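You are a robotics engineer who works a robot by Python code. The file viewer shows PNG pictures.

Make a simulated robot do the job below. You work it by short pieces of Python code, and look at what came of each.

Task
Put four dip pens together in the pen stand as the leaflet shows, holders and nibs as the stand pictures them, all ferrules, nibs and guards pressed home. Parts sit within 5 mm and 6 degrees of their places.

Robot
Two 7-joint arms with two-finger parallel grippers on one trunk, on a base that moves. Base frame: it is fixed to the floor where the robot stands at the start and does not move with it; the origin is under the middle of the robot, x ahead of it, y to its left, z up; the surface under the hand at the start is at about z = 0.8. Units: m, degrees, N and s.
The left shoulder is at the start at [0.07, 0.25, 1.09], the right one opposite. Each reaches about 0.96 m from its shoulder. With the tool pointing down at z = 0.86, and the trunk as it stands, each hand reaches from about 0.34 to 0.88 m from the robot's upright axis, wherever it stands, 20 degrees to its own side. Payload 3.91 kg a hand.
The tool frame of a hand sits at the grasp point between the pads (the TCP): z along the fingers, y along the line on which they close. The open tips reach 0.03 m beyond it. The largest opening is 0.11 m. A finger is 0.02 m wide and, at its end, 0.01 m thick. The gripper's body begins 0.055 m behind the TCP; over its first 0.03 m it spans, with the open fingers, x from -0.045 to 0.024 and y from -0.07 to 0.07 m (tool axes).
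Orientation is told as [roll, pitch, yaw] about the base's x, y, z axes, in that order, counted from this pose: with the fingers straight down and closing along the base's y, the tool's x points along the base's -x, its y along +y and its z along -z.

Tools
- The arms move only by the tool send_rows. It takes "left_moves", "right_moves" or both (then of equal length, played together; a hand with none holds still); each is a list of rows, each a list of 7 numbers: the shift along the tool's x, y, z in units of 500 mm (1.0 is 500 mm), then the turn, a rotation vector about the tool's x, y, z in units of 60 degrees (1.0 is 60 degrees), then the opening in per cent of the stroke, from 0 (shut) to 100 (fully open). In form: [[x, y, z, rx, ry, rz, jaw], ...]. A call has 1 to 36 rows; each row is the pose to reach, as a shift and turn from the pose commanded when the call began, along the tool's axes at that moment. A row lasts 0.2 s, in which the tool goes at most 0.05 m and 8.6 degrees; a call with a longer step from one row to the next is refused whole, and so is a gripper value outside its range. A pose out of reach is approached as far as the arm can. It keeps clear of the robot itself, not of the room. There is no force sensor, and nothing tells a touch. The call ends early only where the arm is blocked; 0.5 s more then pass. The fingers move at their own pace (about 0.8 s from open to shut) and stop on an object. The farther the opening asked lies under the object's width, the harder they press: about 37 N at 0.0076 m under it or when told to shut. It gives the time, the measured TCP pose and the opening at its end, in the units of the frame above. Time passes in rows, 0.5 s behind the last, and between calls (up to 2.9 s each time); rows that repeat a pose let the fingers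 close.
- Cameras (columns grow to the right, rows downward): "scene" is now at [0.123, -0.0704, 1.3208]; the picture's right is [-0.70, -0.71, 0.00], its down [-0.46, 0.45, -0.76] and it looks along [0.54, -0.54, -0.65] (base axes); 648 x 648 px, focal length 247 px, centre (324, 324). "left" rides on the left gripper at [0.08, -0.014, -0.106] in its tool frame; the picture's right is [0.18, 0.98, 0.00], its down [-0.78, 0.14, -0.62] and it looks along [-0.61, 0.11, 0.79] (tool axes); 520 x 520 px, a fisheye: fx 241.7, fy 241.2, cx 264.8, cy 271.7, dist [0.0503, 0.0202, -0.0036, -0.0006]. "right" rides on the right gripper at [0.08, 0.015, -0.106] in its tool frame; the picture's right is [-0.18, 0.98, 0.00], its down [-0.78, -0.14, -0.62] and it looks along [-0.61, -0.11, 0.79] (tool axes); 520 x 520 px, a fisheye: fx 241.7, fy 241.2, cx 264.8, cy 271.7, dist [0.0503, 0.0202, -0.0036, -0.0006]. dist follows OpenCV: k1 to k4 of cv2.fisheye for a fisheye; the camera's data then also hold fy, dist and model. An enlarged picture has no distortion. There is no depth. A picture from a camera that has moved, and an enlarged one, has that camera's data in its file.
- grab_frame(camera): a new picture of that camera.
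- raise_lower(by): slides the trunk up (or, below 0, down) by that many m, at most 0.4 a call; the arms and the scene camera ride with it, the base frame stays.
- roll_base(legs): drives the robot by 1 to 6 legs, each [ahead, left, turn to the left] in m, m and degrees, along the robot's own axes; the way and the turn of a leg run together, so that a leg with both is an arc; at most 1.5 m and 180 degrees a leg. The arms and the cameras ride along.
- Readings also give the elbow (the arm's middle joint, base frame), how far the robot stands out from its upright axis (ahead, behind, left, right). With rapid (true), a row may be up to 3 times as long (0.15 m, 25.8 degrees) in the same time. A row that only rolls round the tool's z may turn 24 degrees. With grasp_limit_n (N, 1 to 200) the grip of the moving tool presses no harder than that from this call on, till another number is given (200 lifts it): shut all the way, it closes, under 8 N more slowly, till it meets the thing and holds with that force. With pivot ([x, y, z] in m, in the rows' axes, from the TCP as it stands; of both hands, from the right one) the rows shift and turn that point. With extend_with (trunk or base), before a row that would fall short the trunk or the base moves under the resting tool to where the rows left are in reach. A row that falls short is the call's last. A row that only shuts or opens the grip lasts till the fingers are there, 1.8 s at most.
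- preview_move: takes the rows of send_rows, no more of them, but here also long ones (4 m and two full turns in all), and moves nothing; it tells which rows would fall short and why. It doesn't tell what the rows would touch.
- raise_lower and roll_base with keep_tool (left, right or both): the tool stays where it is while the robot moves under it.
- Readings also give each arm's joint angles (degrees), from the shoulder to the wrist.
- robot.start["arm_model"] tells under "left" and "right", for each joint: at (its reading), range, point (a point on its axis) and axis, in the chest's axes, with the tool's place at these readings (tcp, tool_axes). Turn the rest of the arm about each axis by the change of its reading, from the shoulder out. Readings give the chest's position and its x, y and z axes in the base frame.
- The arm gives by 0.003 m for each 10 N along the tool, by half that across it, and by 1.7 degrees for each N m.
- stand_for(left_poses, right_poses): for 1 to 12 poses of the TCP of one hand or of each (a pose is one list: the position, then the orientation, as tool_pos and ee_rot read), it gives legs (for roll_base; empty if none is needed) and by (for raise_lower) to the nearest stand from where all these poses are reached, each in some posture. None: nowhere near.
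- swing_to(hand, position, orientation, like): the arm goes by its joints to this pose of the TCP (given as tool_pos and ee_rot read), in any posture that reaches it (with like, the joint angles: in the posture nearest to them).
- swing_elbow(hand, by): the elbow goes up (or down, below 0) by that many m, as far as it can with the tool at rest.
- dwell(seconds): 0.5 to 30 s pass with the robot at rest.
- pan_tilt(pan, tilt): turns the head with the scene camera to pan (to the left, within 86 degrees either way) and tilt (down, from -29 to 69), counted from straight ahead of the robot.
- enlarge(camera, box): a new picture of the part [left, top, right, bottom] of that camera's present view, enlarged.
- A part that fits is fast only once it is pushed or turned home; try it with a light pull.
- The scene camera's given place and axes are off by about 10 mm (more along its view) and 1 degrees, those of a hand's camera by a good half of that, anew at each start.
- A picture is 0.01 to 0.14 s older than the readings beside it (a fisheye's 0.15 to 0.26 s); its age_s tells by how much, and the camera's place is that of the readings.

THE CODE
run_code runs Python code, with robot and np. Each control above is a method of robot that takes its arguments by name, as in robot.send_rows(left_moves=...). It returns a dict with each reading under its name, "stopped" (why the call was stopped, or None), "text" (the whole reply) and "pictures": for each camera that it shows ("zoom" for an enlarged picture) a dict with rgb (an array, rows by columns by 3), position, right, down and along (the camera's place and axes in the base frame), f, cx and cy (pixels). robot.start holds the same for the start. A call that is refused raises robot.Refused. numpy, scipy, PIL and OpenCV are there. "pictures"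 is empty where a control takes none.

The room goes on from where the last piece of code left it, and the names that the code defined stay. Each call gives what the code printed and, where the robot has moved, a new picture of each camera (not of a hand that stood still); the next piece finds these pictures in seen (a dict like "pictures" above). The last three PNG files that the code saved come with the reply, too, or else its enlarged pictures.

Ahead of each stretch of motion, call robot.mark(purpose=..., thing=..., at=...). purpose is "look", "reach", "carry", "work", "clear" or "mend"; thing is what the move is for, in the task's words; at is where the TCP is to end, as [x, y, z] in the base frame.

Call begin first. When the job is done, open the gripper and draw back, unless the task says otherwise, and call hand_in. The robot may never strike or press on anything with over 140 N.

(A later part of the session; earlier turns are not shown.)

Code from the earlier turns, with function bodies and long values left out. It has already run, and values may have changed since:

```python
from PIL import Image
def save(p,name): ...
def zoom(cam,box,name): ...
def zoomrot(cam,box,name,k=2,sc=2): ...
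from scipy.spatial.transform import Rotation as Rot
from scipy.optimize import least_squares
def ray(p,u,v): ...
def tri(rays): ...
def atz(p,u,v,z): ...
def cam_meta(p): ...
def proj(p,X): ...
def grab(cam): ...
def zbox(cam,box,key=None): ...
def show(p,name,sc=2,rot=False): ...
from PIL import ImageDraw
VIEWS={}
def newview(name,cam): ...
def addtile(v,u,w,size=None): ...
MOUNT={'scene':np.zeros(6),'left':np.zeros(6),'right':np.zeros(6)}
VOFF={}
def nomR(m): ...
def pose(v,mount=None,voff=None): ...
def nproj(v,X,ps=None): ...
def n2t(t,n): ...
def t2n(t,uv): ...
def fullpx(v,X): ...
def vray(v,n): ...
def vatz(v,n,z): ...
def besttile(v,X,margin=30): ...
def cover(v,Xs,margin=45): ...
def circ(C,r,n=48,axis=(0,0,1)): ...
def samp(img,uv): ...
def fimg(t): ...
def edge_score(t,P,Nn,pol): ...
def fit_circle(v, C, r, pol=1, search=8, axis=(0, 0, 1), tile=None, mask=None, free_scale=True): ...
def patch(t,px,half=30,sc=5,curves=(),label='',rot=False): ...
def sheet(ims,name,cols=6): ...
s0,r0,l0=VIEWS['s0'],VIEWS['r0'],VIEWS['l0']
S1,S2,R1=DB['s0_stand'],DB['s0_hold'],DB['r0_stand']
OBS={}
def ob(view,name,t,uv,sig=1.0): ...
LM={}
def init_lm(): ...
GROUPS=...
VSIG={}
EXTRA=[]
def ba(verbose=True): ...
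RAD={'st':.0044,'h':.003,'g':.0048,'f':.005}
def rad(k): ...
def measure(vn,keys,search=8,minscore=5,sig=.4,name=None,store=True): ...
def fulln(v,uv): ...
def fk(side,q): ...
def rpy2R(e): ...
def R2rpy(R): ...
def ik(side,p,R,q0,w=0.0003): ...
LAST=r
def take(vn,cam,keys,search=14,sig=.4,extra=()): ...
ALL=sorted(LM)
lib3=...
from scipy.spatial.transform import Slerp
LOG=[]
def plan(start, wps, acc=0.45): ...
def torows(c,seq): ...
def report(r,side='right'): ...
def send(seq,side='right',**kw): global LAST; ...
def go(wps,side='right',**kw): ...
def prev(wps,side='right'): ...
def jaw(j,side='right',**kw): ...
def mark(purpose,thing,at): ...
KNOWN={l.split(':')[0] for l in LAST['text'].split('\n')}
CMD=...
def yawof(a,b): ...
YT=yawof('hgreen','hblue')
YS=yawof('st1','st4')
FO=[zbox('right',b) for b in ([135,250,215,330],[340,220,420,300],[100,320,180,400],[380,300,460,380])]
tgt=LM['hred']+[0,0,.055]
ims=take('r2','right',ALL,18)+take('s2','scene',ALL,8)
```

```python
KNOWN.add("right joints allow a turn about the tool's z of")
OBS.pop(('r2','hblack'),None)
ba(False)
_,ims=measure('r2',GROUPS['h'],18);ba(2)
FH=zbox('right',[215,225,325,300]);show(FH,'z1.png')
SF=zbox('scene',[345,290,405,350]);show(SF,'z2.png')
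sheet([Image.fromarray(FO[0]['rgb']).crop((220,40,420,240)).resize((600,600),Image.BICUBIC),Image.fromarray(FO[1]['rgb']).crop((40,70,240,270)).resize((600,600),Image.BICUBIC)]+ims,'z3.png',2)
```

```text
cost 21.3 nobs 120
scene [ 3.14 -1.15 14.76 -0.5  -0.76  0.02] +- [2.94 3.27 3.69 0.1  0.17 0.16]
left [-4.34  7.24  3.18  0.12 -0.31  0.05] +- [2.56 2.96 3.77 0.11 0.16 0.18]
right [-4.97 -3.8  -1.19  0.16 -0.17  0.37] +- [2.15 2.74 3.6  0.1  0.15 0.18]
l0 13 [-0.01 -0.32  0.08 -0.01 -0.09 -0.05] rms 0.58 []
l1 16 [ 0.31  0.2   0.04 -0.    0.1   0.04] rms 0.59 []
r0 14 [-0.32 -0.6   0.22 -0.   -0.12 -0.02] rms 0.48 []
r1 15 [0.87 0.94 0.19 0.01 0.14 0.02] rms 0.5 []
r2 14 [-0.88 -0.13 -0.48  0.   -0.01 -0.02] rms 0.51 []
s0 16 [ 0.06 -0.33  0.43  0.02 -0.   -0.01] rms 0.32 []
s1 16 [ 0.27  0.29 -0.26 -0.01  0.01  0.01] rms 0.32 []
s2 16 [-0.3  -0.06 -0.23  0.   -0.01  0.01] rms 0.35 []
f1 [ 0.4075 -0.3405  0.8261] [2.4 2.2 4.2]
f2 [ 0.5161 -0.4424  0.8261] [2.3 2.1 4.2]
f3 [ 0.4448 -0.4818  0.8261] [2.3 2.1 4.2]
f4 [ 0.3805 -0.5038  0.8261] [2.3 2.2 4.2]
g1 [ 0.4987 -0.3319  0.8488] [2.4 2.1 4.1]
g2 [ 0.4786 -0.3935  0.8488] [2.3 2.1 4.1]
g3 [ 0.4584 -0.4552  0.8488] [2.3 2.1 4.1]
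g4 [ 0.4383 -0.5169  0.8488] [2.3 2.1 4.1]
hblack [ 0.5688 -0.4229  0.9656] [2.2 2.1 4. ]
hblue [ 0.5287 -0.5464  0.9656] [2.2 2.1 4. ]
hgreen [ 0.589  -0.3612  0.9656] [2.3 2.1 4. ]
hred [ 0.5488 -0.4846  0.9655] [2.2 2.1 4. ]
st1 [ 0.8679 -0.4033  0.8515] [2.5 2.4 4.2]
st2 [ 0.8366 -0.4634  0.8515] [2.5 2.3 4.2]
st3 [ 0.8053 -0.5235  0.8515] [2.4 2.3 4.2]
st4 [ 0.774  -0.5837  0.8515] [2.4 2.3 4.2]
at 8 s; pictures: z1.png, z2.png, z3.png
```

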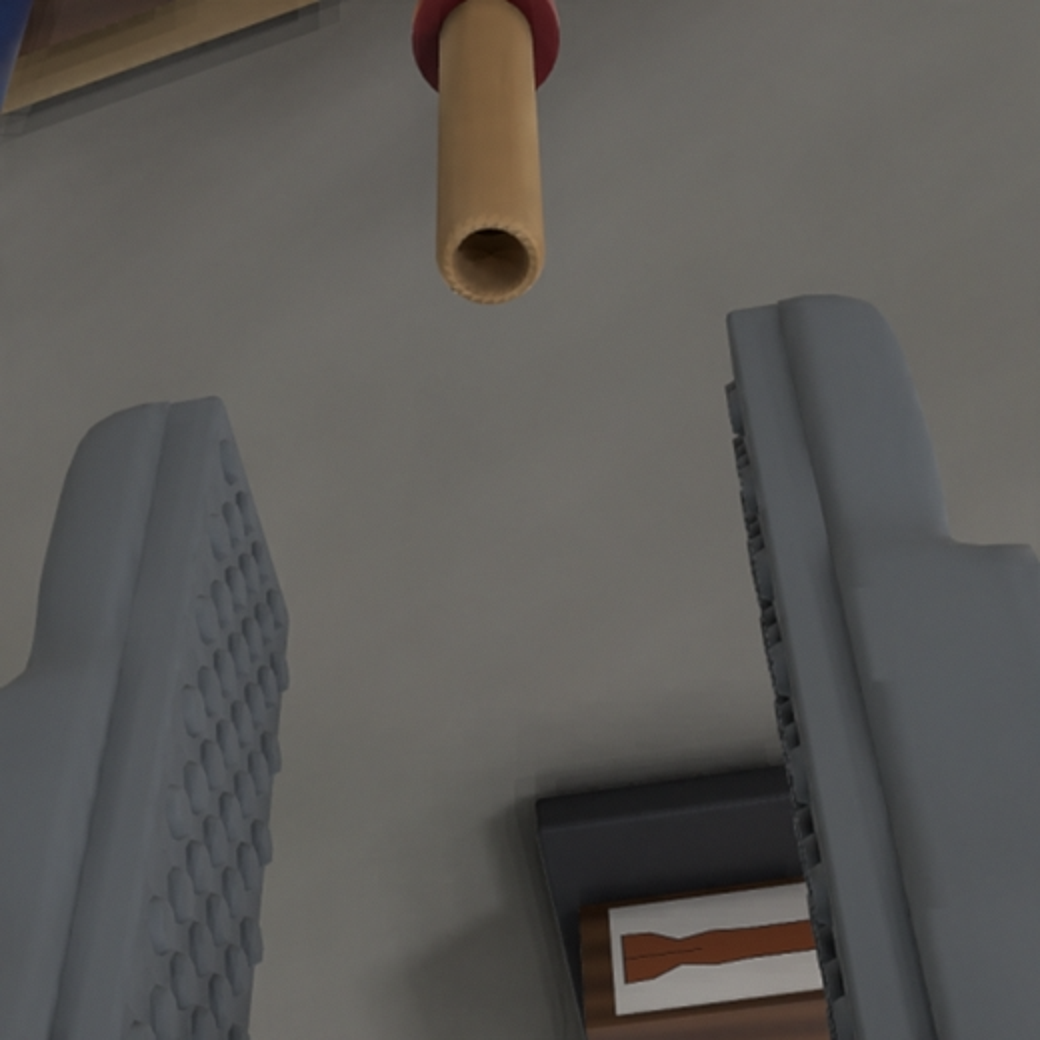

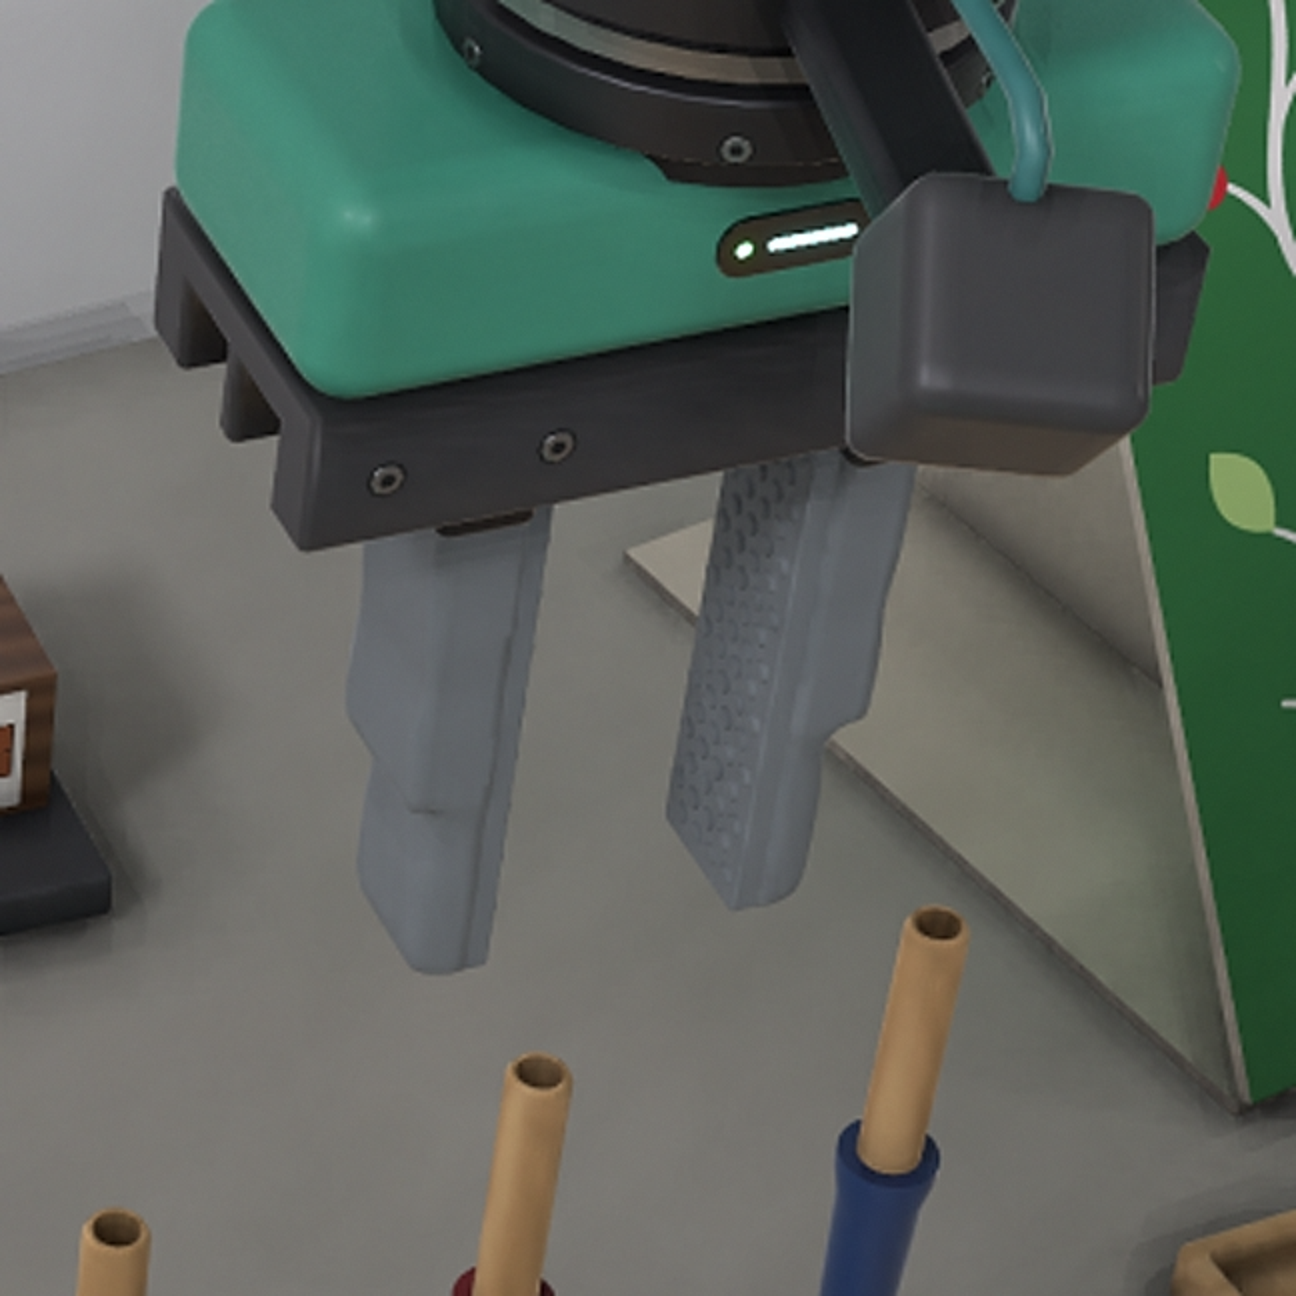

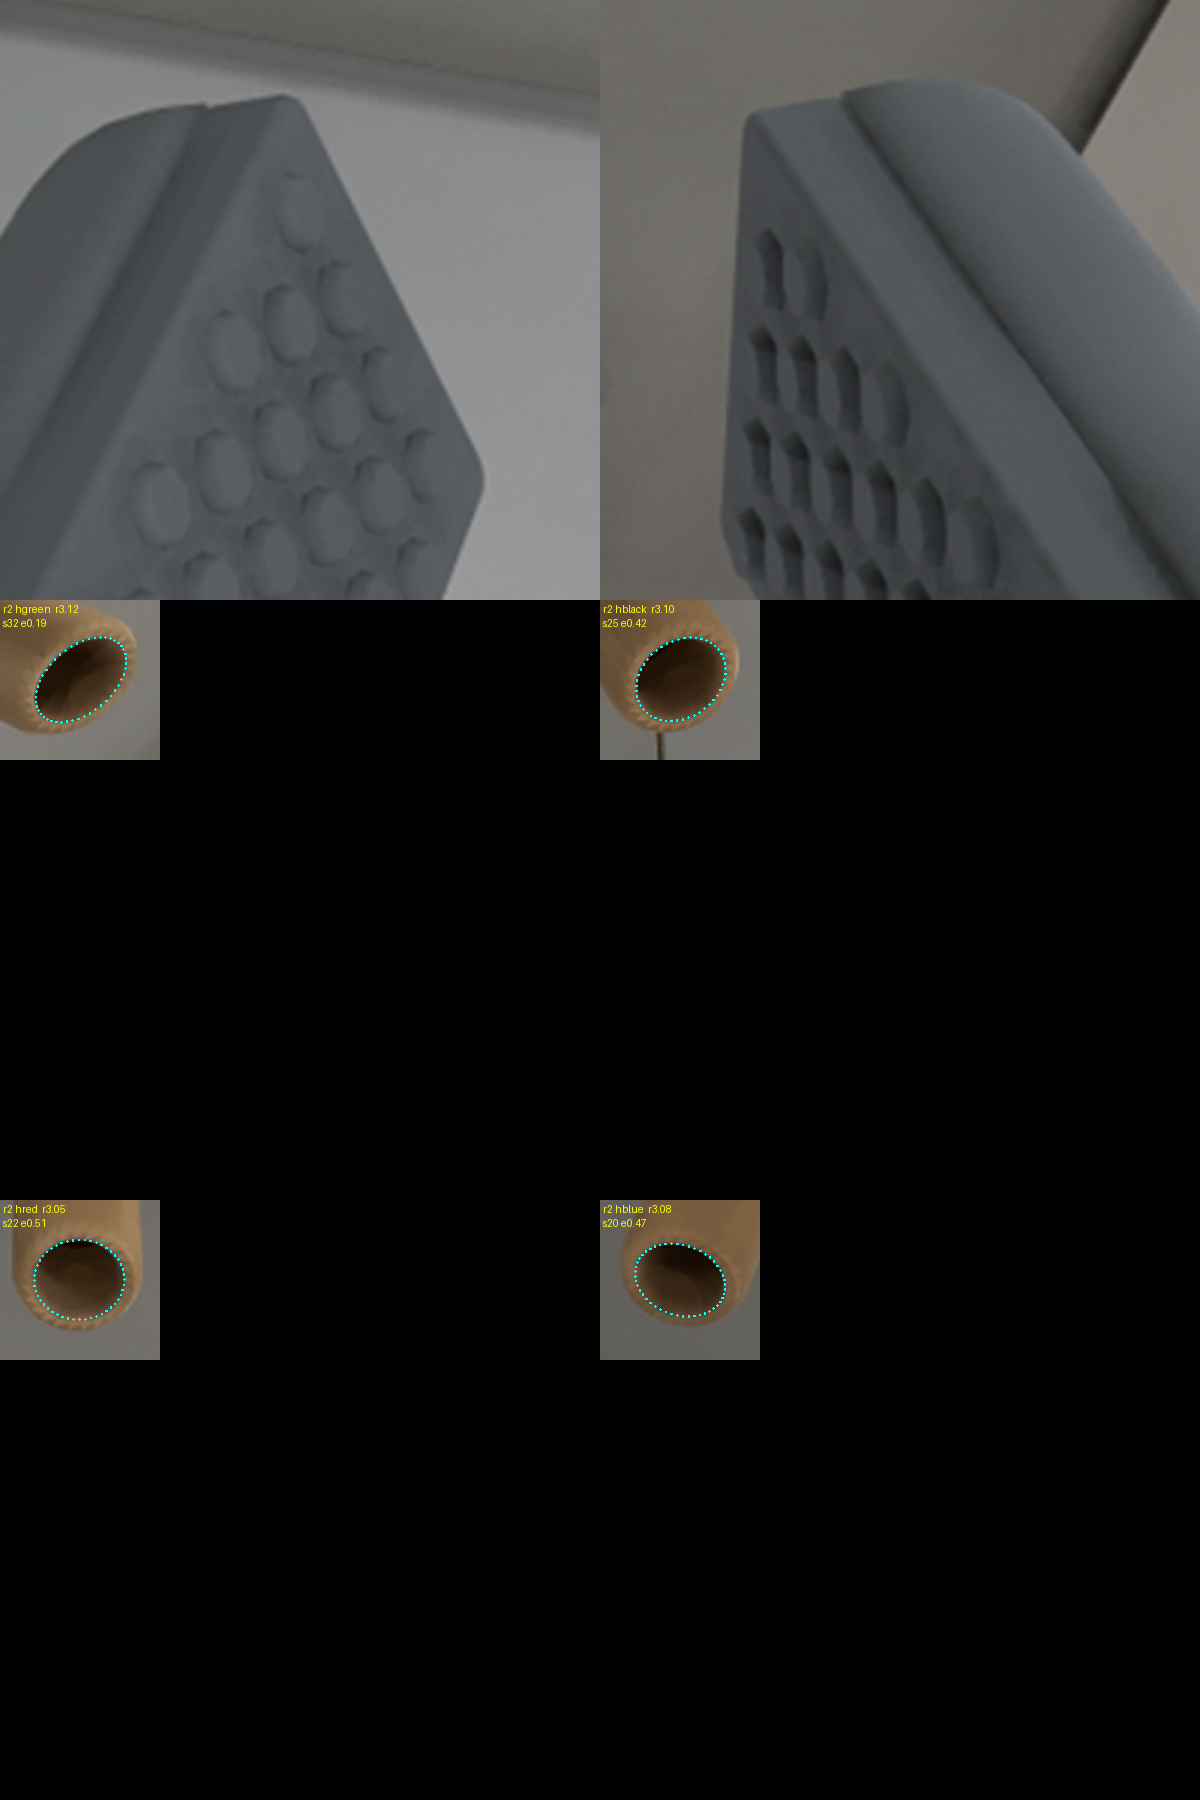

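```python
cs=[];Rs=[]
for vn,rd in (('r0',robot.start),('r1',VIEWS['r1']['read']),('r2',VIEWS['r2']['read'])):
    Rt=rpy2R(rd['right_ee_rot']);m=VIEWS[vn]['meta'];cs.append(Rt.T@(m['position']-rd['right_tool_pos']));Rs.append(Rt.T@nomR(m))
print(np.array(cs));C0=np.mean(cs,0);RC0=Rot.from_matrix(Rs).mean().as_matrix();print(RC0.T)
def camtool(a=None):
    a=MOUNT['right'] if a is None else a;return C0+RC0@a[:3],RC0@Rot.from_rotvec(a[3:]).as_matrix()
def toolpose(v,a=None,b=None):
    o,R=pose(v,a,b);c,Rc=camtool(a);Rt=R@Rc.T;return o-Rt@c,Rt
FOB=[(FO[0],(319,71.3),1,-1,.11),(FO[0],(382.3,199.3),-1,-1,.11),(FO[1],(88.3,107.7),1,1,.11),(FO[1],(80,248.3),-1,1,.11),
     (FH,(109.5,197.5),1,-1,.0321),(FH,(144.5,311),-1,-1,.0321),(FH,(363.5,156),1,1,.0321)]
SOB=[((243.5,482.5),1,1),((367.5,455),1,-1),((333,409),-1,-1)]
def fing_res(X,M,V,raw=False):
    c,Rc=camtool(M['right']);best=None
    def res(w,dl):
        out=[]
        for t,uv,sx,sy,op in FOB:
            q=(np.array([sx*w,sy*(op/2+dl),.03])-c)@Rc;out.append((n2t(t,q[:2]/q[2])-uv)/1.5)
        pt,Rt=toolpose(VIEWS['r2'],M['right'],V['r2']);ps=pose(VIEWS['s2'],M['scene'],V['s2'])
        for uv,sx,sy in SOB:
            out.append((n2t(SF,nproj(None,pt+Rt@[sx*w,sy*(.01605+dl),.03],ps))[0]-uv)/1.5)
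        return np.concatenate(out)
    r0_=res(.01,0);Jm=np.c_[res(.011,0)-r0_,res(.01,.001)-r0_];x=-np.linalg.lstsq(Jm,r0_,rcond=None)[0]
    return (r0_+Jm@x,x) if raw else r0_+Jm@x
def spacing(X,M,V): return np.array([np.linalg.norm(X['g1']-X['g4'])-.195,np.linalg.norm(X['st1']-X['st4'])-.204])/.0002
EXTRA[:]=[fing_res];ba(2);print(fing_res(LM,MOUNT,VOFF,True),spacing(LM,0,0)*.2)
pt,Rt=toolpose(VIEWS['r2']);print(pt,R2rpy(Rt),'hred in tool',Rt.T@(LM['hred']-pt)*1e3)
```

```text
[[ 0.08    0.0154 -0.1046]
 [ 0.0784  0.0151 -0.1043]
 [ 0.0776  0.0153 -0.104 ]]
[[-0.1777  0.9841  0.0006]
 [-0.7757 -0.1397 -0.6154]
 [-0.6056 -0.1098  0.7882]]
cost 29.4 nobs 120
scene [ 0.03  6.66 14.92 -0.48 -0.67  0.1 ] +- [1.41 1.19 1.7  0.1  0.11 0.1 ]
left [ 0.49  3.88  8.74  0.12 -0.39  0.15] +- [1.48 1.23 1.18 0.11 0.12 0.12]
right [-2.25 -9.94  2.65  0.16 -0.23  0.48] +- [0.29 0.28 0.46 0.1  0.1  0.07]
l0 13 [-0.35 -0.18 -0.28 -0.01 -0.09 -0.06] rms 0.59 []
l1 16 [ 0.58  0.24  0.24 -0.01  0.1   0.04] rms 0.59 []
r0 14 [-0.25 -0.51  0.19 -0.01 -0.13 -0.02] rms 0.49 []
r1 15 [ 1.61  0.85  0.83 -0.    0.13  0.02] rms 0.51 []
r2 14 [-1.6  -0.39 -0.83 -0.01 -0.   -0.02] rms 0.53 []
s0 16 [-0.35 -0.27  0.12  0.03  0.   -0.01] rms 0.3 []
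s1 16 [ 0.47  0.26 -0.03 -0.01  0.01  0.01] rms 0.33 []
s2 16 [-0.12  0.   -0.23 -0.01 -0.01  0.01] rms 0.4 []
f1 [ 0.4064 -0.3365  0.8176] [0.8 0.8 1.3]
f2 [ 0.5153 -0.439   0.8177] [0.8 0.7 1.3]
f3 [ 0.4436 -0.4785  0.8176] [0.8 0.7 1.3]
f4 [ 0.3789 -0.5005  0.8176] [0.8 0.7 1.3]
g1 [ 0.498  -0.3281  0.8404] [0.8 0.8 1.2]
g2 [ 0.4777 -0.3899  0.8404] [0.8 0.7 1.2]
g3 [ 0.4574 -0.4519  0.8404] [0.8 0.7 1.2]
g4 [ 0.437  -0.5138  0.8404] [0.7 0.7 1.2]
hblack [ 0.5683 -0.4196  0.9577] [0.8 0.7 0.9]
hblue [ 0.5277 -0.5435  0.9577] [0.7 0.7 0.9]
hgreen [ 0.5886 -0.3577  0.9577] [0.8 0.7 0.9]
hred [ 0.548  -0.4816  0.9576] [0.7 0.6 0.9]
st1 [ 0.8687 -0.4005  0.8432] [1.5 1.  1.3]
st2 [ 0.8371 -0.4609  0.8432] [1.4 1.  1.3]
st3 [ 0.8055 -0.5212  0.8432] [1.3 0.9 1.3]
st4 [ 0.7739 -0.5816  0.8432] [1.2 0.9 1.3]
(array([-0.6703,  0.1976, -0.2615,  0.4155,  0.2044,  0.2066,  0.504 ,  0.272 ,  0.3641,  0.2235, -0.1643, -0.6642, -0.6994,  0.2824, -0.0217,  0.8893, -1.2345,
        1.6073, -0.3256,  0.1741]), array([-0.3036,  0.8823])) [0.4571 0.3402]
[ 0.5455 -0.4797  1.0229] [  0.0532  -0.0005 -27.5802] hred in tool [-3.0499 -0.5312 65.297 ]
at 8 s; pictures: none, as the robot has not moved
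```

```python
EXTRA[:]=[fing_res,spacing];ba(1)
exec(r'''
def unwrap(v,A,d=(0,0,1),s0=-.05,s1=.01,w=.012,res=.0001):
    # picture of the plane through the axis that faces the camera; rows run down the axis
    o,R=pose(v);d=np.array(d,float);d/=np.linalg.norm(d);e=np.cross(A-o,d);e/=np.linalg.norm(e)
    s=np.arange(s1,s0,-res);u=np.arange(-w,w+1e-9,res);G=A+s[:,None,None]*d+u[None,:,None]*e
    n=nproj(v,G.reshape(-1,3));out=np.zeros((len(n),3),np.float32);best=np.zeros(len(n))
    for t in v['tiles']:
        uv=n2t(t,n);N=t['rgb'].shape[0];k=(uv.min(1)>1)&(uv.max(1)<N-1)&(best<t['f'])
        if k.any():out[k]=samp(t['rgb'].astype(np.float32),uv[k]);best[k]=t['f']
    return out.reshape(len(s),len(u),3),s,u,e
def ruler(U,label='',sc=1,zoff=0):
    a,s,u,e=U;im=Image.fromarray(a.clip(0,255).astype(np.uint8));im=im.resize((int(im.width*sc),int(im.height*sc)),Image.BICUBIC);d=ImageDraw.Draw(im);res=s[0]-s[1]
    for z in np.arange(np.ceil((s[-1]+zoff)*1e3),(s[0]+zoff)*1e3):
        y=((s[0]+zoff-z/1e3)/res+.5)*sc;d.line([0,y,10 if z%5==0 else 4,y],fill=(255,255,0))
        if z%5==0:d.text((12,y-5),'%d'%z,fill=(255,255,0))
    for x in np.arange(np.ceil(u[0]*1e3),u[-1]*1e3+.01):
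        X=((x/1e3-u[0])/res+.5)*sc;d.line([X,im.height-(12 if x%5==0 else 5),X,im.height],fill=(255,255,0))
    X=(-u[0]/res+.5)*sc
    for y in range(0,im.height,8):d.point([X,y],fill=(0,255,255))
    d.text((40,2),label,fill=(0,255,255));return im
''')
s2=VIEWS['s2'];s2['tiles'].append(SF)
H=LM['hred'];cover(s2,[H-[0,0,z] for z in (0,.05,.1,.14)])
ims=[ruler(unwrap(VIEWS[v],LM[k],s0=-.16,w=.014,res=.00015),v+k) for v,k in (('s0','hred'),('s0','hgreen'),('s2','hred'),('r0','hred'),('l0','hblack'),('r2','hgreen'))]
sheet(ims,'z1.png',6)
ims=[ruler(unwrap(VIEWS[v],LM[k],s0=-.05,w=.012,res=.0001),v+k) for v,k in (('s0','g1'),('s0','g4'),('s0','f1'),('s0','f3'),('s0','st1'))]
sheet(ims,'z2.png',6)
```

```text
cost 29.7 nobs 120
scene [ 0.3   6.42 15.86 -0.48 -0.67  0.1 ] +- [1.37 1.14 1.04 0.1  0.11 0.1 ]
left [-0.24  3.63  8.75  0.12 -0.39  0.15] +- [1.04 1.17 1.18 0.11 0.12 0.12]
right [-2.24 -9.95  2.76  0.16 -0.23  0.48] +- [0.29 0.28 0.44 0.1  0.1  0.07]
l0 13 [-0.24 -0.15 -0.18 -0.01 -0.09 -0.06] rms 0.59 []
l1 16 [ 0.46  0.18  0.12 -0.    0.1   0.04] rms 0.59 []
r0 14 [-0.07 -0.41  0.22 -0.01 -0.13 -0.02] rms 0.5 []
r1 15 [ 1.52  0.87  0.6  -0.    0.13  0.02] rms 0.51 []
r2 14 [-1.68 -0.47 -0.62 -0.01 -0.   -0.02] rms 0.54 []
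s0 16 [-0.18 -0.24  0.27  0.03 -0.   -0.01] rms 0.3 []
s1 16 [ 0.39  0.23 -0.1  -0.01  0.01  0.01] rms 0.32 []
s2 16 [-0.2  -0.01 -0.32 -0.01 -0.01  0.01] rms 0.4 []
at 8 s; pictures: z1.png, z2.png
```

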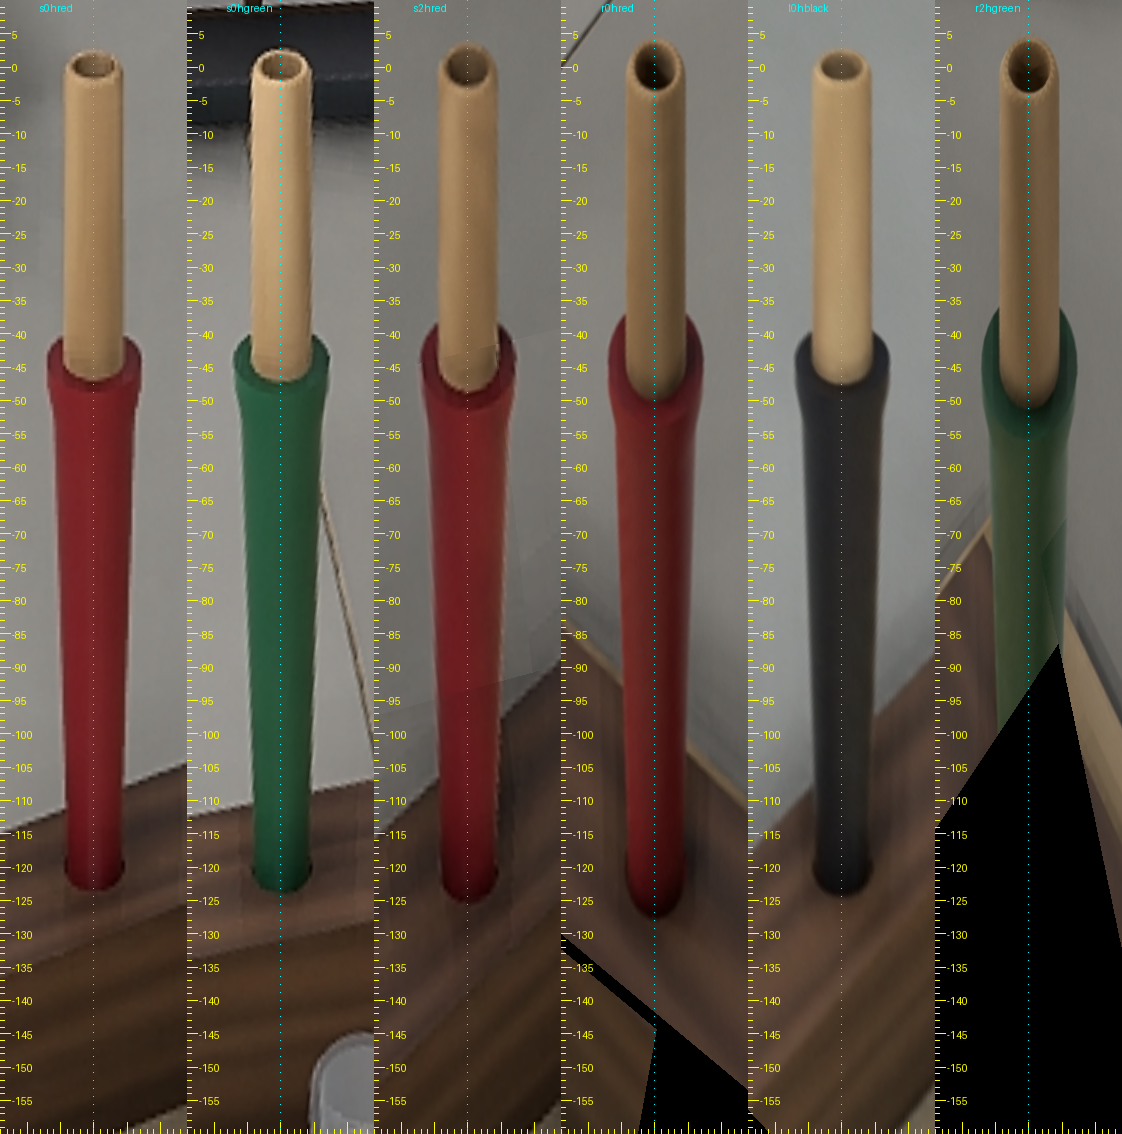

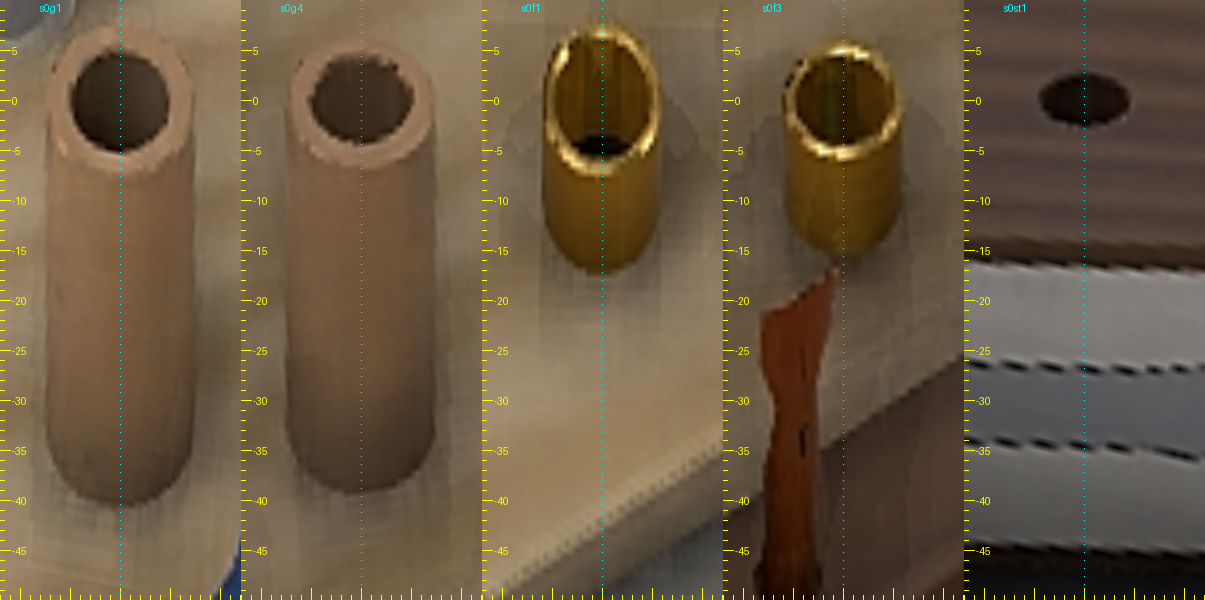

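```python
YT=yawof('hgreen','hblue');YS=yawof('st1','st4')
NS=np.array([np.cos(np.radians(YS)),np.sin(np.radians(YS)),0]);LS=np.array([-NS[1],NS[0],0])
NT=np.array([np.cos(np.radians(YT)),np.sin(np.radians(YT)),0]);LT=np.array([-NT[1],NT[0],0])
for k,a,b in zip(['lab1','lab2','lab3','lab4'],[(224,630),(460,593),(689,556),(910,521)],[(921,640),(727,600),(524,557),(312,513)]):
    LM[k]=tri([vray(s0,t2n(S1,np.array(a)/2)),vray(r0,t2n(R1,np.array(b)/2))])[0];print(k,LM[k],(LM[k]-LM['st'+k[-1]])@NS,(LM[k]-LM['st'+k[-1]])@LS)
RAD['lab']=.0085;AX={'lab':NS}
exec(r'''
def measure(vn,keys,search=8,minscore=8,sig=.4,name=None,store=True):
    v=VIEWS[vn];ims=[];out={}
    for k in keys:
        m=fit_circle(v,LM[k],rad(k),1,search,axis=AX.get(k.rstrip('0123456789'),(0,0,1)))
        if m is None:continue
        ok=m['score']>minscore and abs(m['r']/rad(k)-1)<.08 and m['res']<.6
        if ok:
            out[k]=m
            if store:OBS[(vn,k)]=(m['n'],np.hypot(sig,m['res'])/m['tile']['f'])
        elif store:OBS.pop((vn,k),None)
        h=max(20,int(np.ptp(m['P'],axis=0).max()*.9))
        ims.append(patch(m['tile'],m['px'],h,80/h,[m['P']],'%s %s %s r%.2f\ns%.0f e%.2f'%(vn,k,'' if ok else 'BAD',m['r']*1e3,m['score'],m['res'])))
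    if name:sheet(ims,name,8)
    return out,ims
''')
LABS=['lab1','lab2','lab3','lab4'];GROUPS['lab']=LABS
cover(VIEWS['r2'],[LM[k] for k in LABS],60)
ims=[]
for vn in ('s0','s1','s2','r0','r1','r2','l0','l1'):ims+=measure(vn,LABS,8)[1]
sheet(ims,'z1.png',8);ba(1)
```

```text
lab1 [ 0.8572 -0.3701  0.8277] -0.023747357054217398 0.022082596462668178
lab2 [ 0.8256 -0.4302  0.8278] -0.02385932751614825 0.0221702107367082
lab3 [ 0.7936 -0.4905  0.828 ] -0.024221819973736253 0.02190974295242365
lab4 [ 0.7624 -0.5508  0.8278] -0.023929430140647346 0.022032087716192625
cost 30.4 nobs 149
scene [ 0.3   6.44 15.89 -0.48 -0.67  0.1 ] +- [1.36 1.14 1.03 0.1  0.11 0.1 ]
left [-0.24  3.62  8.77  0.12 -0.38  0.15] +- [1.03 1.17 1.17 0.11 0.12 0.12]
right [-2.24 -9.96  2.76  0.16 -0.23  0.48] +- [0.28 0.28 0.43 0.1  0.1  0.07]
l0 15 [-0.24 -0.15 -0.19 -0.01 -0.1  -0.06] rms 0.55 []
l1 20 [ 0.46  0.18  0.14 -0.    0.1   0.04] rms 0.54 []
r0 18 [-0.06 -0.41  0.21 -0.01 -0.13 -0.02] rms 0.45 []
r1 19 [1.5  0.86 0.61 0.   0.13 0.02] rms 0.48 []
r2 17 [-1.67 -0.47 -0.62 -0.01 -0.   -0.02] rms 0.5 []
s0 20 [-0.16 -0.23  0.27  0.03  0.   -0.01] rms 0.27 []
s1 20 [ 0.41  0.24 -0.11 -0.01  0.01  0.01] rms 0.3 []
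s2 20 [-0.24 -0.02 -0.3  -0.01 -0.02  0.01] rms 0.36 []
at 8 s; pictures: z1.png
```

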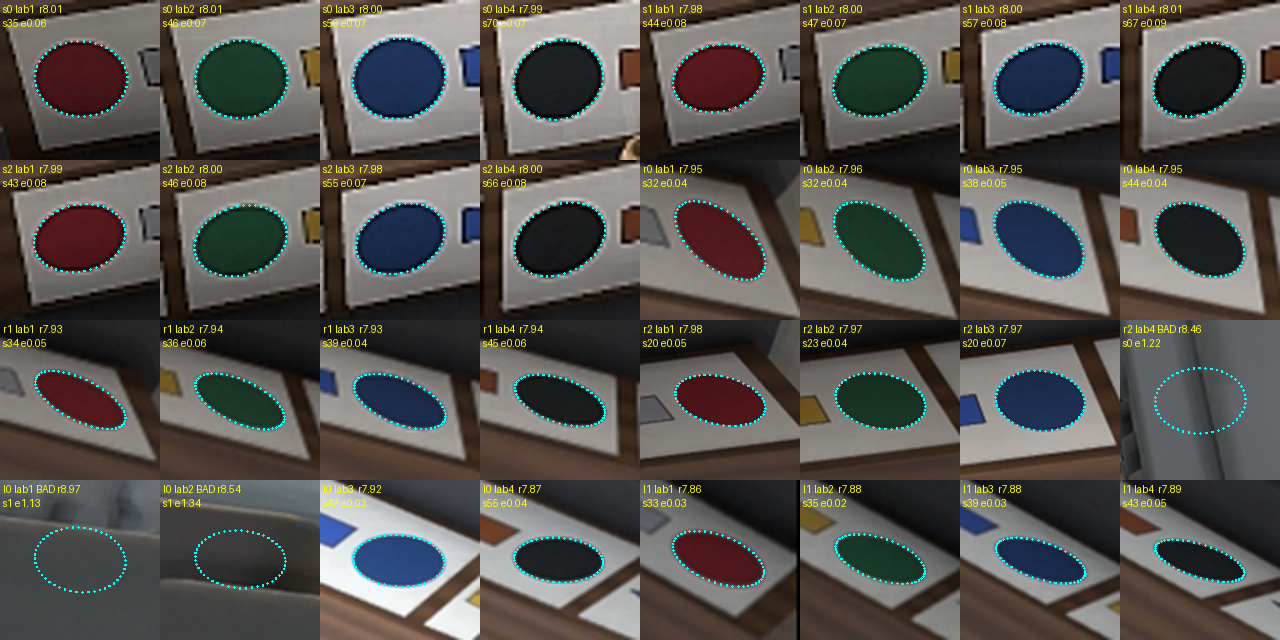

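```python
RAD['lab']=.008
exec(r'''
ACTIVE=set(LM)
ERR=dict(p=np.zeros(3),r=np.zeros(3));NV=[10];TRACK=[]
def pnp(v,ms,prior,sig):
    ks=list(ms);X=np.array([LM[k] for k in ks]);n=np.array([ms[k]['n'] for k in ks])
    o,_=pose(v);dist=np.linalg.norm(X-o,axis=1)
    s=np.hypot(np.array([np.hypot(.3,ms[k]['res'])/ms[k]['tile']['f'] for k in ks]),.00005/dist)
    def f(b):return np.r_[((nproj(v,X,pose(v,None,b))-n)/s[:,None]).ravel(),(b-prior)/sig]
    r=least_squares(f,VOFF[v['name']],x_scale=1e-3,loss='soft_l1',f_scale=1.5);VOFF[v['name']]=r.x
    e=np.linalg.norm(r.fun[:-6].reshape(-1,2),axis=1);sd=np.sqrt(np.diag(np.linalg.inv(r.jac.T@r.jac)))
    return dict(zip(ks,e)),sd
def visible(v,k):
    q=fullpx(v,LM[k])[0];o,R=pose(v)
    if (LM[k]-o)@R[:,2]<=0:return False
    if v['cam']=='right':
        if q[1]>352-(q[0]-110)*0.09 or np.hypot(*(q-[265,272]))>255:return False
    return 5<q[0]<(643 if v['cam']=='scene' else 515) and q[1]>5
def look(cam,keys=None,extra=(),name=None,search=None):
    NV[0]+=1;vn=cam[0]+str(NV[0]);v=newview(vn,cam);v['read']={k:x for k,x in LAST.items() if k not in('pictures','text')}
    if cam=='right':
        c=CMD['right'];Rc=c['R']@RC0;v['meta0']=dict(v['meta']);v['meta'].update(position=c['p']+c['R']@C0,right=Rc[:,0],down=Rc[:,1],along=Rc[:,2]);v['cmd']=dict(c)
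        VOFF[vn]=np.r_[ERR['p']+np.cross(ERR['r'],c['R']@camtool()[0]),ERR['r']];sig=np.r_[[.001]*3,[.003]*3];VSIG[vn]=(.001,.003)
    else:
        prevv=[w for w in VIEWS.values() if w['cam']==cam and w is not v and w['name'] in VOFF][-1]
        o,R=pose(prevv);VOFF[vn]=np.zeros(6);o2,R2=pose(v)
        if np.linalg.norm(o-o2)<.006: VOFF[vn]=np.r_[o-o2,Rot.from_matrix(R@R2.T).as_rotvec()];sig=np.r_[[.0004]*3,[.001]*3]
        else: sig=np.r_[[.001]*3,[.003]*3]
        VSIG[vn]=(.001,.002)
    prior=VOFF[vn].copy()
    ks=[k for k in sorted(keys or ACTIVE) if visible(v,k)]
    cover(v,list(extra),70);cover(v,[LM[k] for k in ks],50)
    ms,ims=measure(vn,ks,search or (14 if cam=='right' else 8),store=False)
    e,sd=pnp(v,ms,prior,sig)
    ms,ims=measure(vn,ks,4,store=False);e,sd=pnp(v,ms,prior,sig)
    v['ms']=ms
    if name:sheet(ims,name,8)
    msg='%s n=%d rms %.2f bad %s'%(vn,len(ms),np.sqrt(np.mean(np.square(list(e.values())))),[(k,round(float(x),1)) for k,x in e.items() if x>2.5])
    if cam=='right':
        pt,Rt=toolpose(v);v['pt'],v['Rt']=pt,Rt;ERR['p']=pt-c['p'];ERR['r']=Rot.from_matrix(Rt@c['R'].T).as_rotvec()
        TRACK.append((vn,c['p'].copy(),ERR['p'].copy(),ERR['r'].copy()))
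        msg+=' | tool %s err mm %s deg %s sd %s'%(pt,(ERR['p']*1e3).round(2),np.degrees(ERR['r']).round(2),(sd[:3]*1e3).round(2))
    print(msg);return v
def tocmd(p,yaw):
    return dict(p=np.array(p)-ERR['p'],R=Rot.from_rotvec(-ERR['r']).as_matrix()@rpy2R([0,0,yaw]))
def intool(v,X): return (np.array(X)-v['pt'])@v['Rt']
''')
v=look('right')
tgt=LM['hred']+[0,0,-.004]
mark('reach','red holder',tgt)
go([dict(tocmd(tgt+[0,0,.04],YS),v=.1,b=.02,j=.03),dict(tocmd(tgt,YS),v=.1,j=.024)])
v=look('right',name='z1.png');print(intool(v,LM['hred'])*1e3)
```

```text
r11 n=15 rms 0.70 bad [] | tool [ 0.5455 -0.4799  1.0231] err mm [-0.56  0.03  0.86] deg [ 0.06 -0.01 -0.09] sd [0.07 0.11 0.07]
t 9.6 cmd [ 0.5484 -0.4816  0.9532] [ -0.06  -0.02 -27.54] | read-cmd mm [0.9 1.7 1.2] [0.1 0.  0. ] open 0.0244 q [12.3, 95.8, -31.5, 116.9, 86.3, -70.3, 52.9] chest z 1.2395 
r12 n=13 rms 0.80 bad [] | tool [ 0.5477 -0.4802  0.9559] err mm [-0.7   1.38  2.68] deg [-0.05 -0.08 -0.01] sd [0.05 0.07 0.04]
[-0.7573 -1.1314 -2.1716]
at 10 s; pictures: scene, right, z1.png
```

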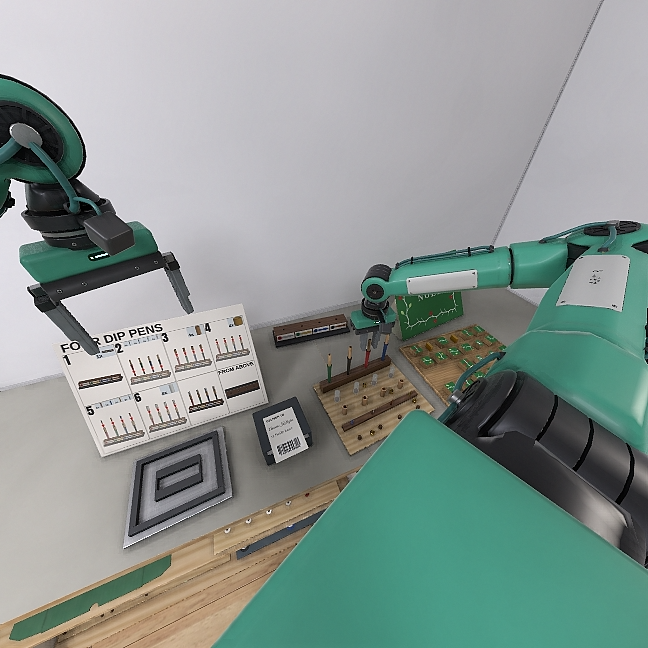

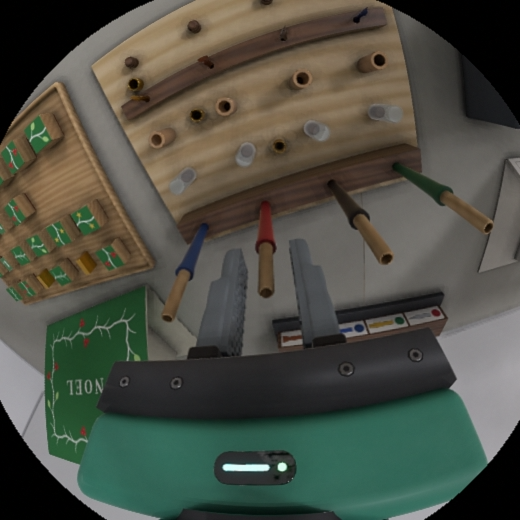

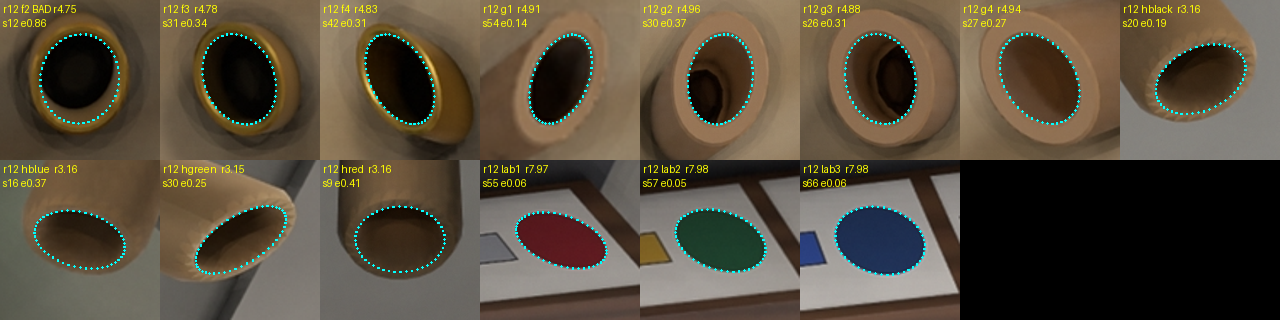

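```python
v=look('right');print(intool(v,LM['hred'])*1e3)
r=robot.grab_frame(camera='right');print(r['text'],r['pictures']['right']['age_s'])
show(zbox('right',[215,225,325,320]),'z1.png')
```

```text
r13 n=13 rms 0.80 bad [] | tool [ 0.5477 -0.4802  0.9559] err mm [-0.7   1.37  2.69] deg [-0.04 -0.08 -0.01] sd [0.05 0.07 0.04]
[-0.7511 -1.1245 -2.1597]
taken 0.188
at 10 s; pictures: z1.png
```

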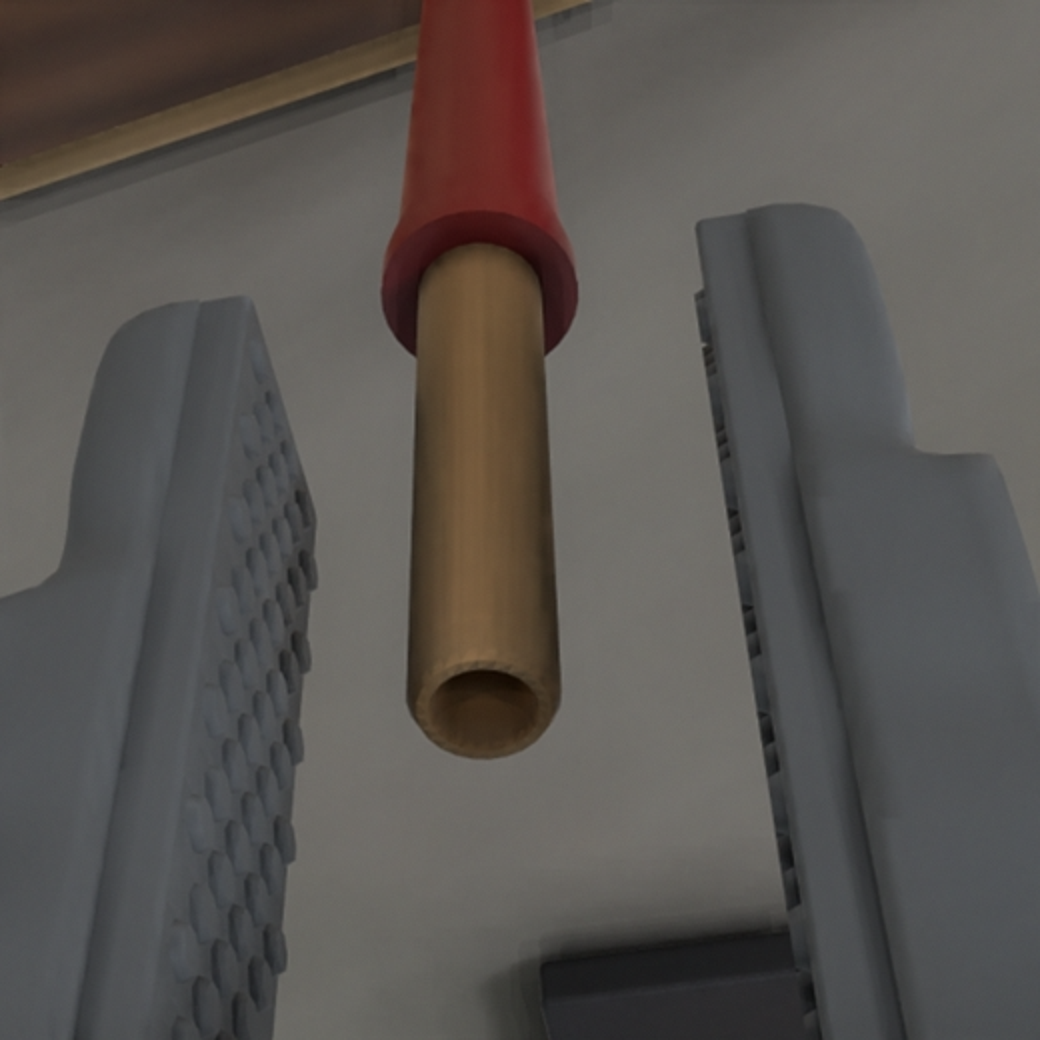

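```python
LAST=robot.dwell(seconds=0.5);report(LAST)
v=look('right');print(intool(v,LM['hred'])*1e3)
print(v['meta0']['position'],v['meta']['position'])
show(zbox('right',[215,225,325,320]),'z1.png',1)
```

```text
t 10.1 cmd [ 0.5484 -0.4816  0.9532] [ -0.06  -0.02 -27.54] | read-cmd mm [0.9 1.7 1. ] [0.1 0.  0. ] open 0.0244 q [12.3, 95.8, -31.5, 116.9, 86.2, -70.3, 52.8] chest z 1.2395 
r14 n=12 rms 0.87 bad [] | tool [ 0.5482 -0.4805  0.9556] err mm [-0.24  1.16  2.37] deg [ 0.02 -0.03 -0.  ] sd [0.06 0.08 0.05]
[-0.2399 -1.1453 -2.4858]
[ 0.4851 -0.4293  1.0598] [ 0.4857 -0.4316  1.0575]
at 10 s; pictures: scene, z1.png
```

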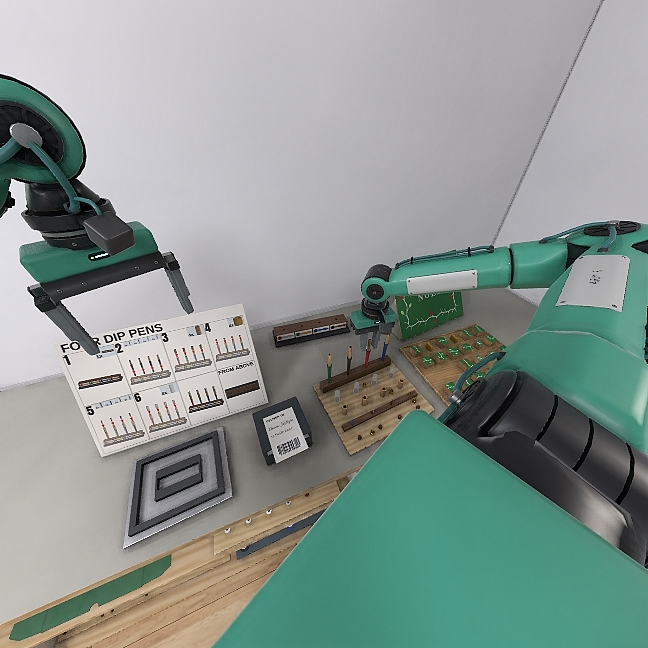

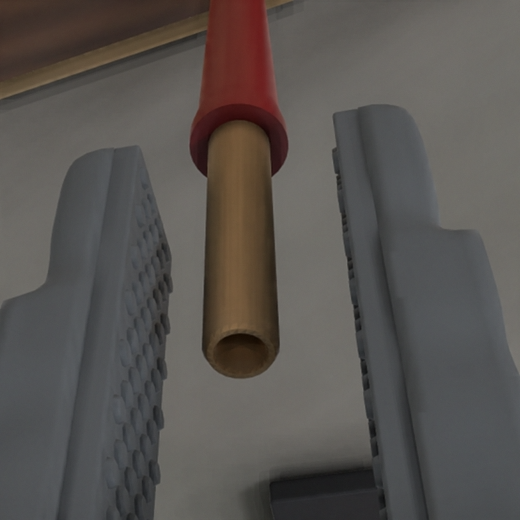

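```python
def t_corner(t,sx,sy,op):
    c,Rc=camtool();q=(np.array([sx*.0097,sy*(op/2+.00088),.03])-c)@Rc;return n2t(t,q[:2]/q[2])
t=zbox('right',[215,225,325,320]);print([t_corner(t,*a,.0244) for a in ((1,-1),(-1,-1),(1,1))])
show(patch(t,(240,170),130,4,[np.array([t_corner(t,*a,.0244) for a in ((1,-1),(-1,-1),(1,1))])]).__array__(),'z1.png',1)
def hold(seq,n=1): return seq+[dict(seq[-1]) for _ in range(n)]
def withjaw(seq,j): return seq+[dict(seq[-1],j=j)]
tgt=np.r_[LM['hred'][:2],v['pt'][2]]
seq=plan(CMD['right'],[dict(p=tgt-ERR['p'],v=.02)])
send(withjaw(seq,0),grasp_limit_n=15)
v=look('right');print(intool(v,LM['hred'])*1e3)
show(zbox('right',[215,195,325,320]),'z2.png',2)
```

```text
[array([137.9683, 145.0945]), array([170.2521, 258.0285]), array([333.0699, 113.0805])]
Traceback (most recent call last):
  File "code23", line 5, in <module>
    show(patch(t,(240,170),130,4,[np.array([t_corner(t,*a,.0244) for a in ((1,-1),(-1,-1),(1,1))])]).__array__(),'z1.png',1)
         ^^^^^^^^^^^^^^^^^^^^^^^^^^^^^^^^^^^^^^^^^^^^^^^^^^^^^^^^^^^^^^^^^^^^^^^^^^^^^^^^^^^^^^^^^^^^^^^^^^^^^
AttributeError: 'Image' object has no attribute '__array__'
at 10 s; pictures: 146_zoom.png
```

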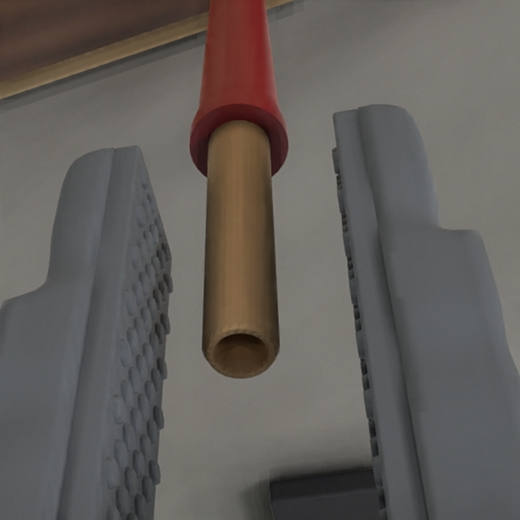

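```python
def hold(seq,n=1): return seq+[dict(seq[-1]) for _ in range(n)]
def withjaw(seq,j): return seq+[dict(seq[-1],j=j)]
tgt=np.r_[LM['hred'][:2],v['pt'][2]]
seq=plan(CMD['right'],[dict(p=tgt-ERR['p'],v=.02)])
send(withjaw(seq,0),grasp_limit_n=15)
v=look('right');print(intool(v,LM['hred'])*1e3)
show(zbox('right',[215,195,325,320]),'z2.png',2)
```

```text
t 11.6 cmd [ 0.5481 -0.4827  0.9532] [ -0.06  -0.02 -27.54] | read-cmd mm [1.6 1.7 0.8] [0.1 0.  0. ] open 0.008 q [12.3, 96.0, -31.7, 116.9, 86.3, -70.0, 52.8] chest z 1.2395 
r15 n=12 rms 0.71 bad [] | tool [ 0.5478 -0.4814  0.9552] err mm [-0.25  1.32  2.06] deg [-0.   -0.05 -0.02] sd [0.06 0.08 0.05]
[-0.092  -0.1412 -2.7938]
at 12 s; pictures: scene, right, z2.png
```

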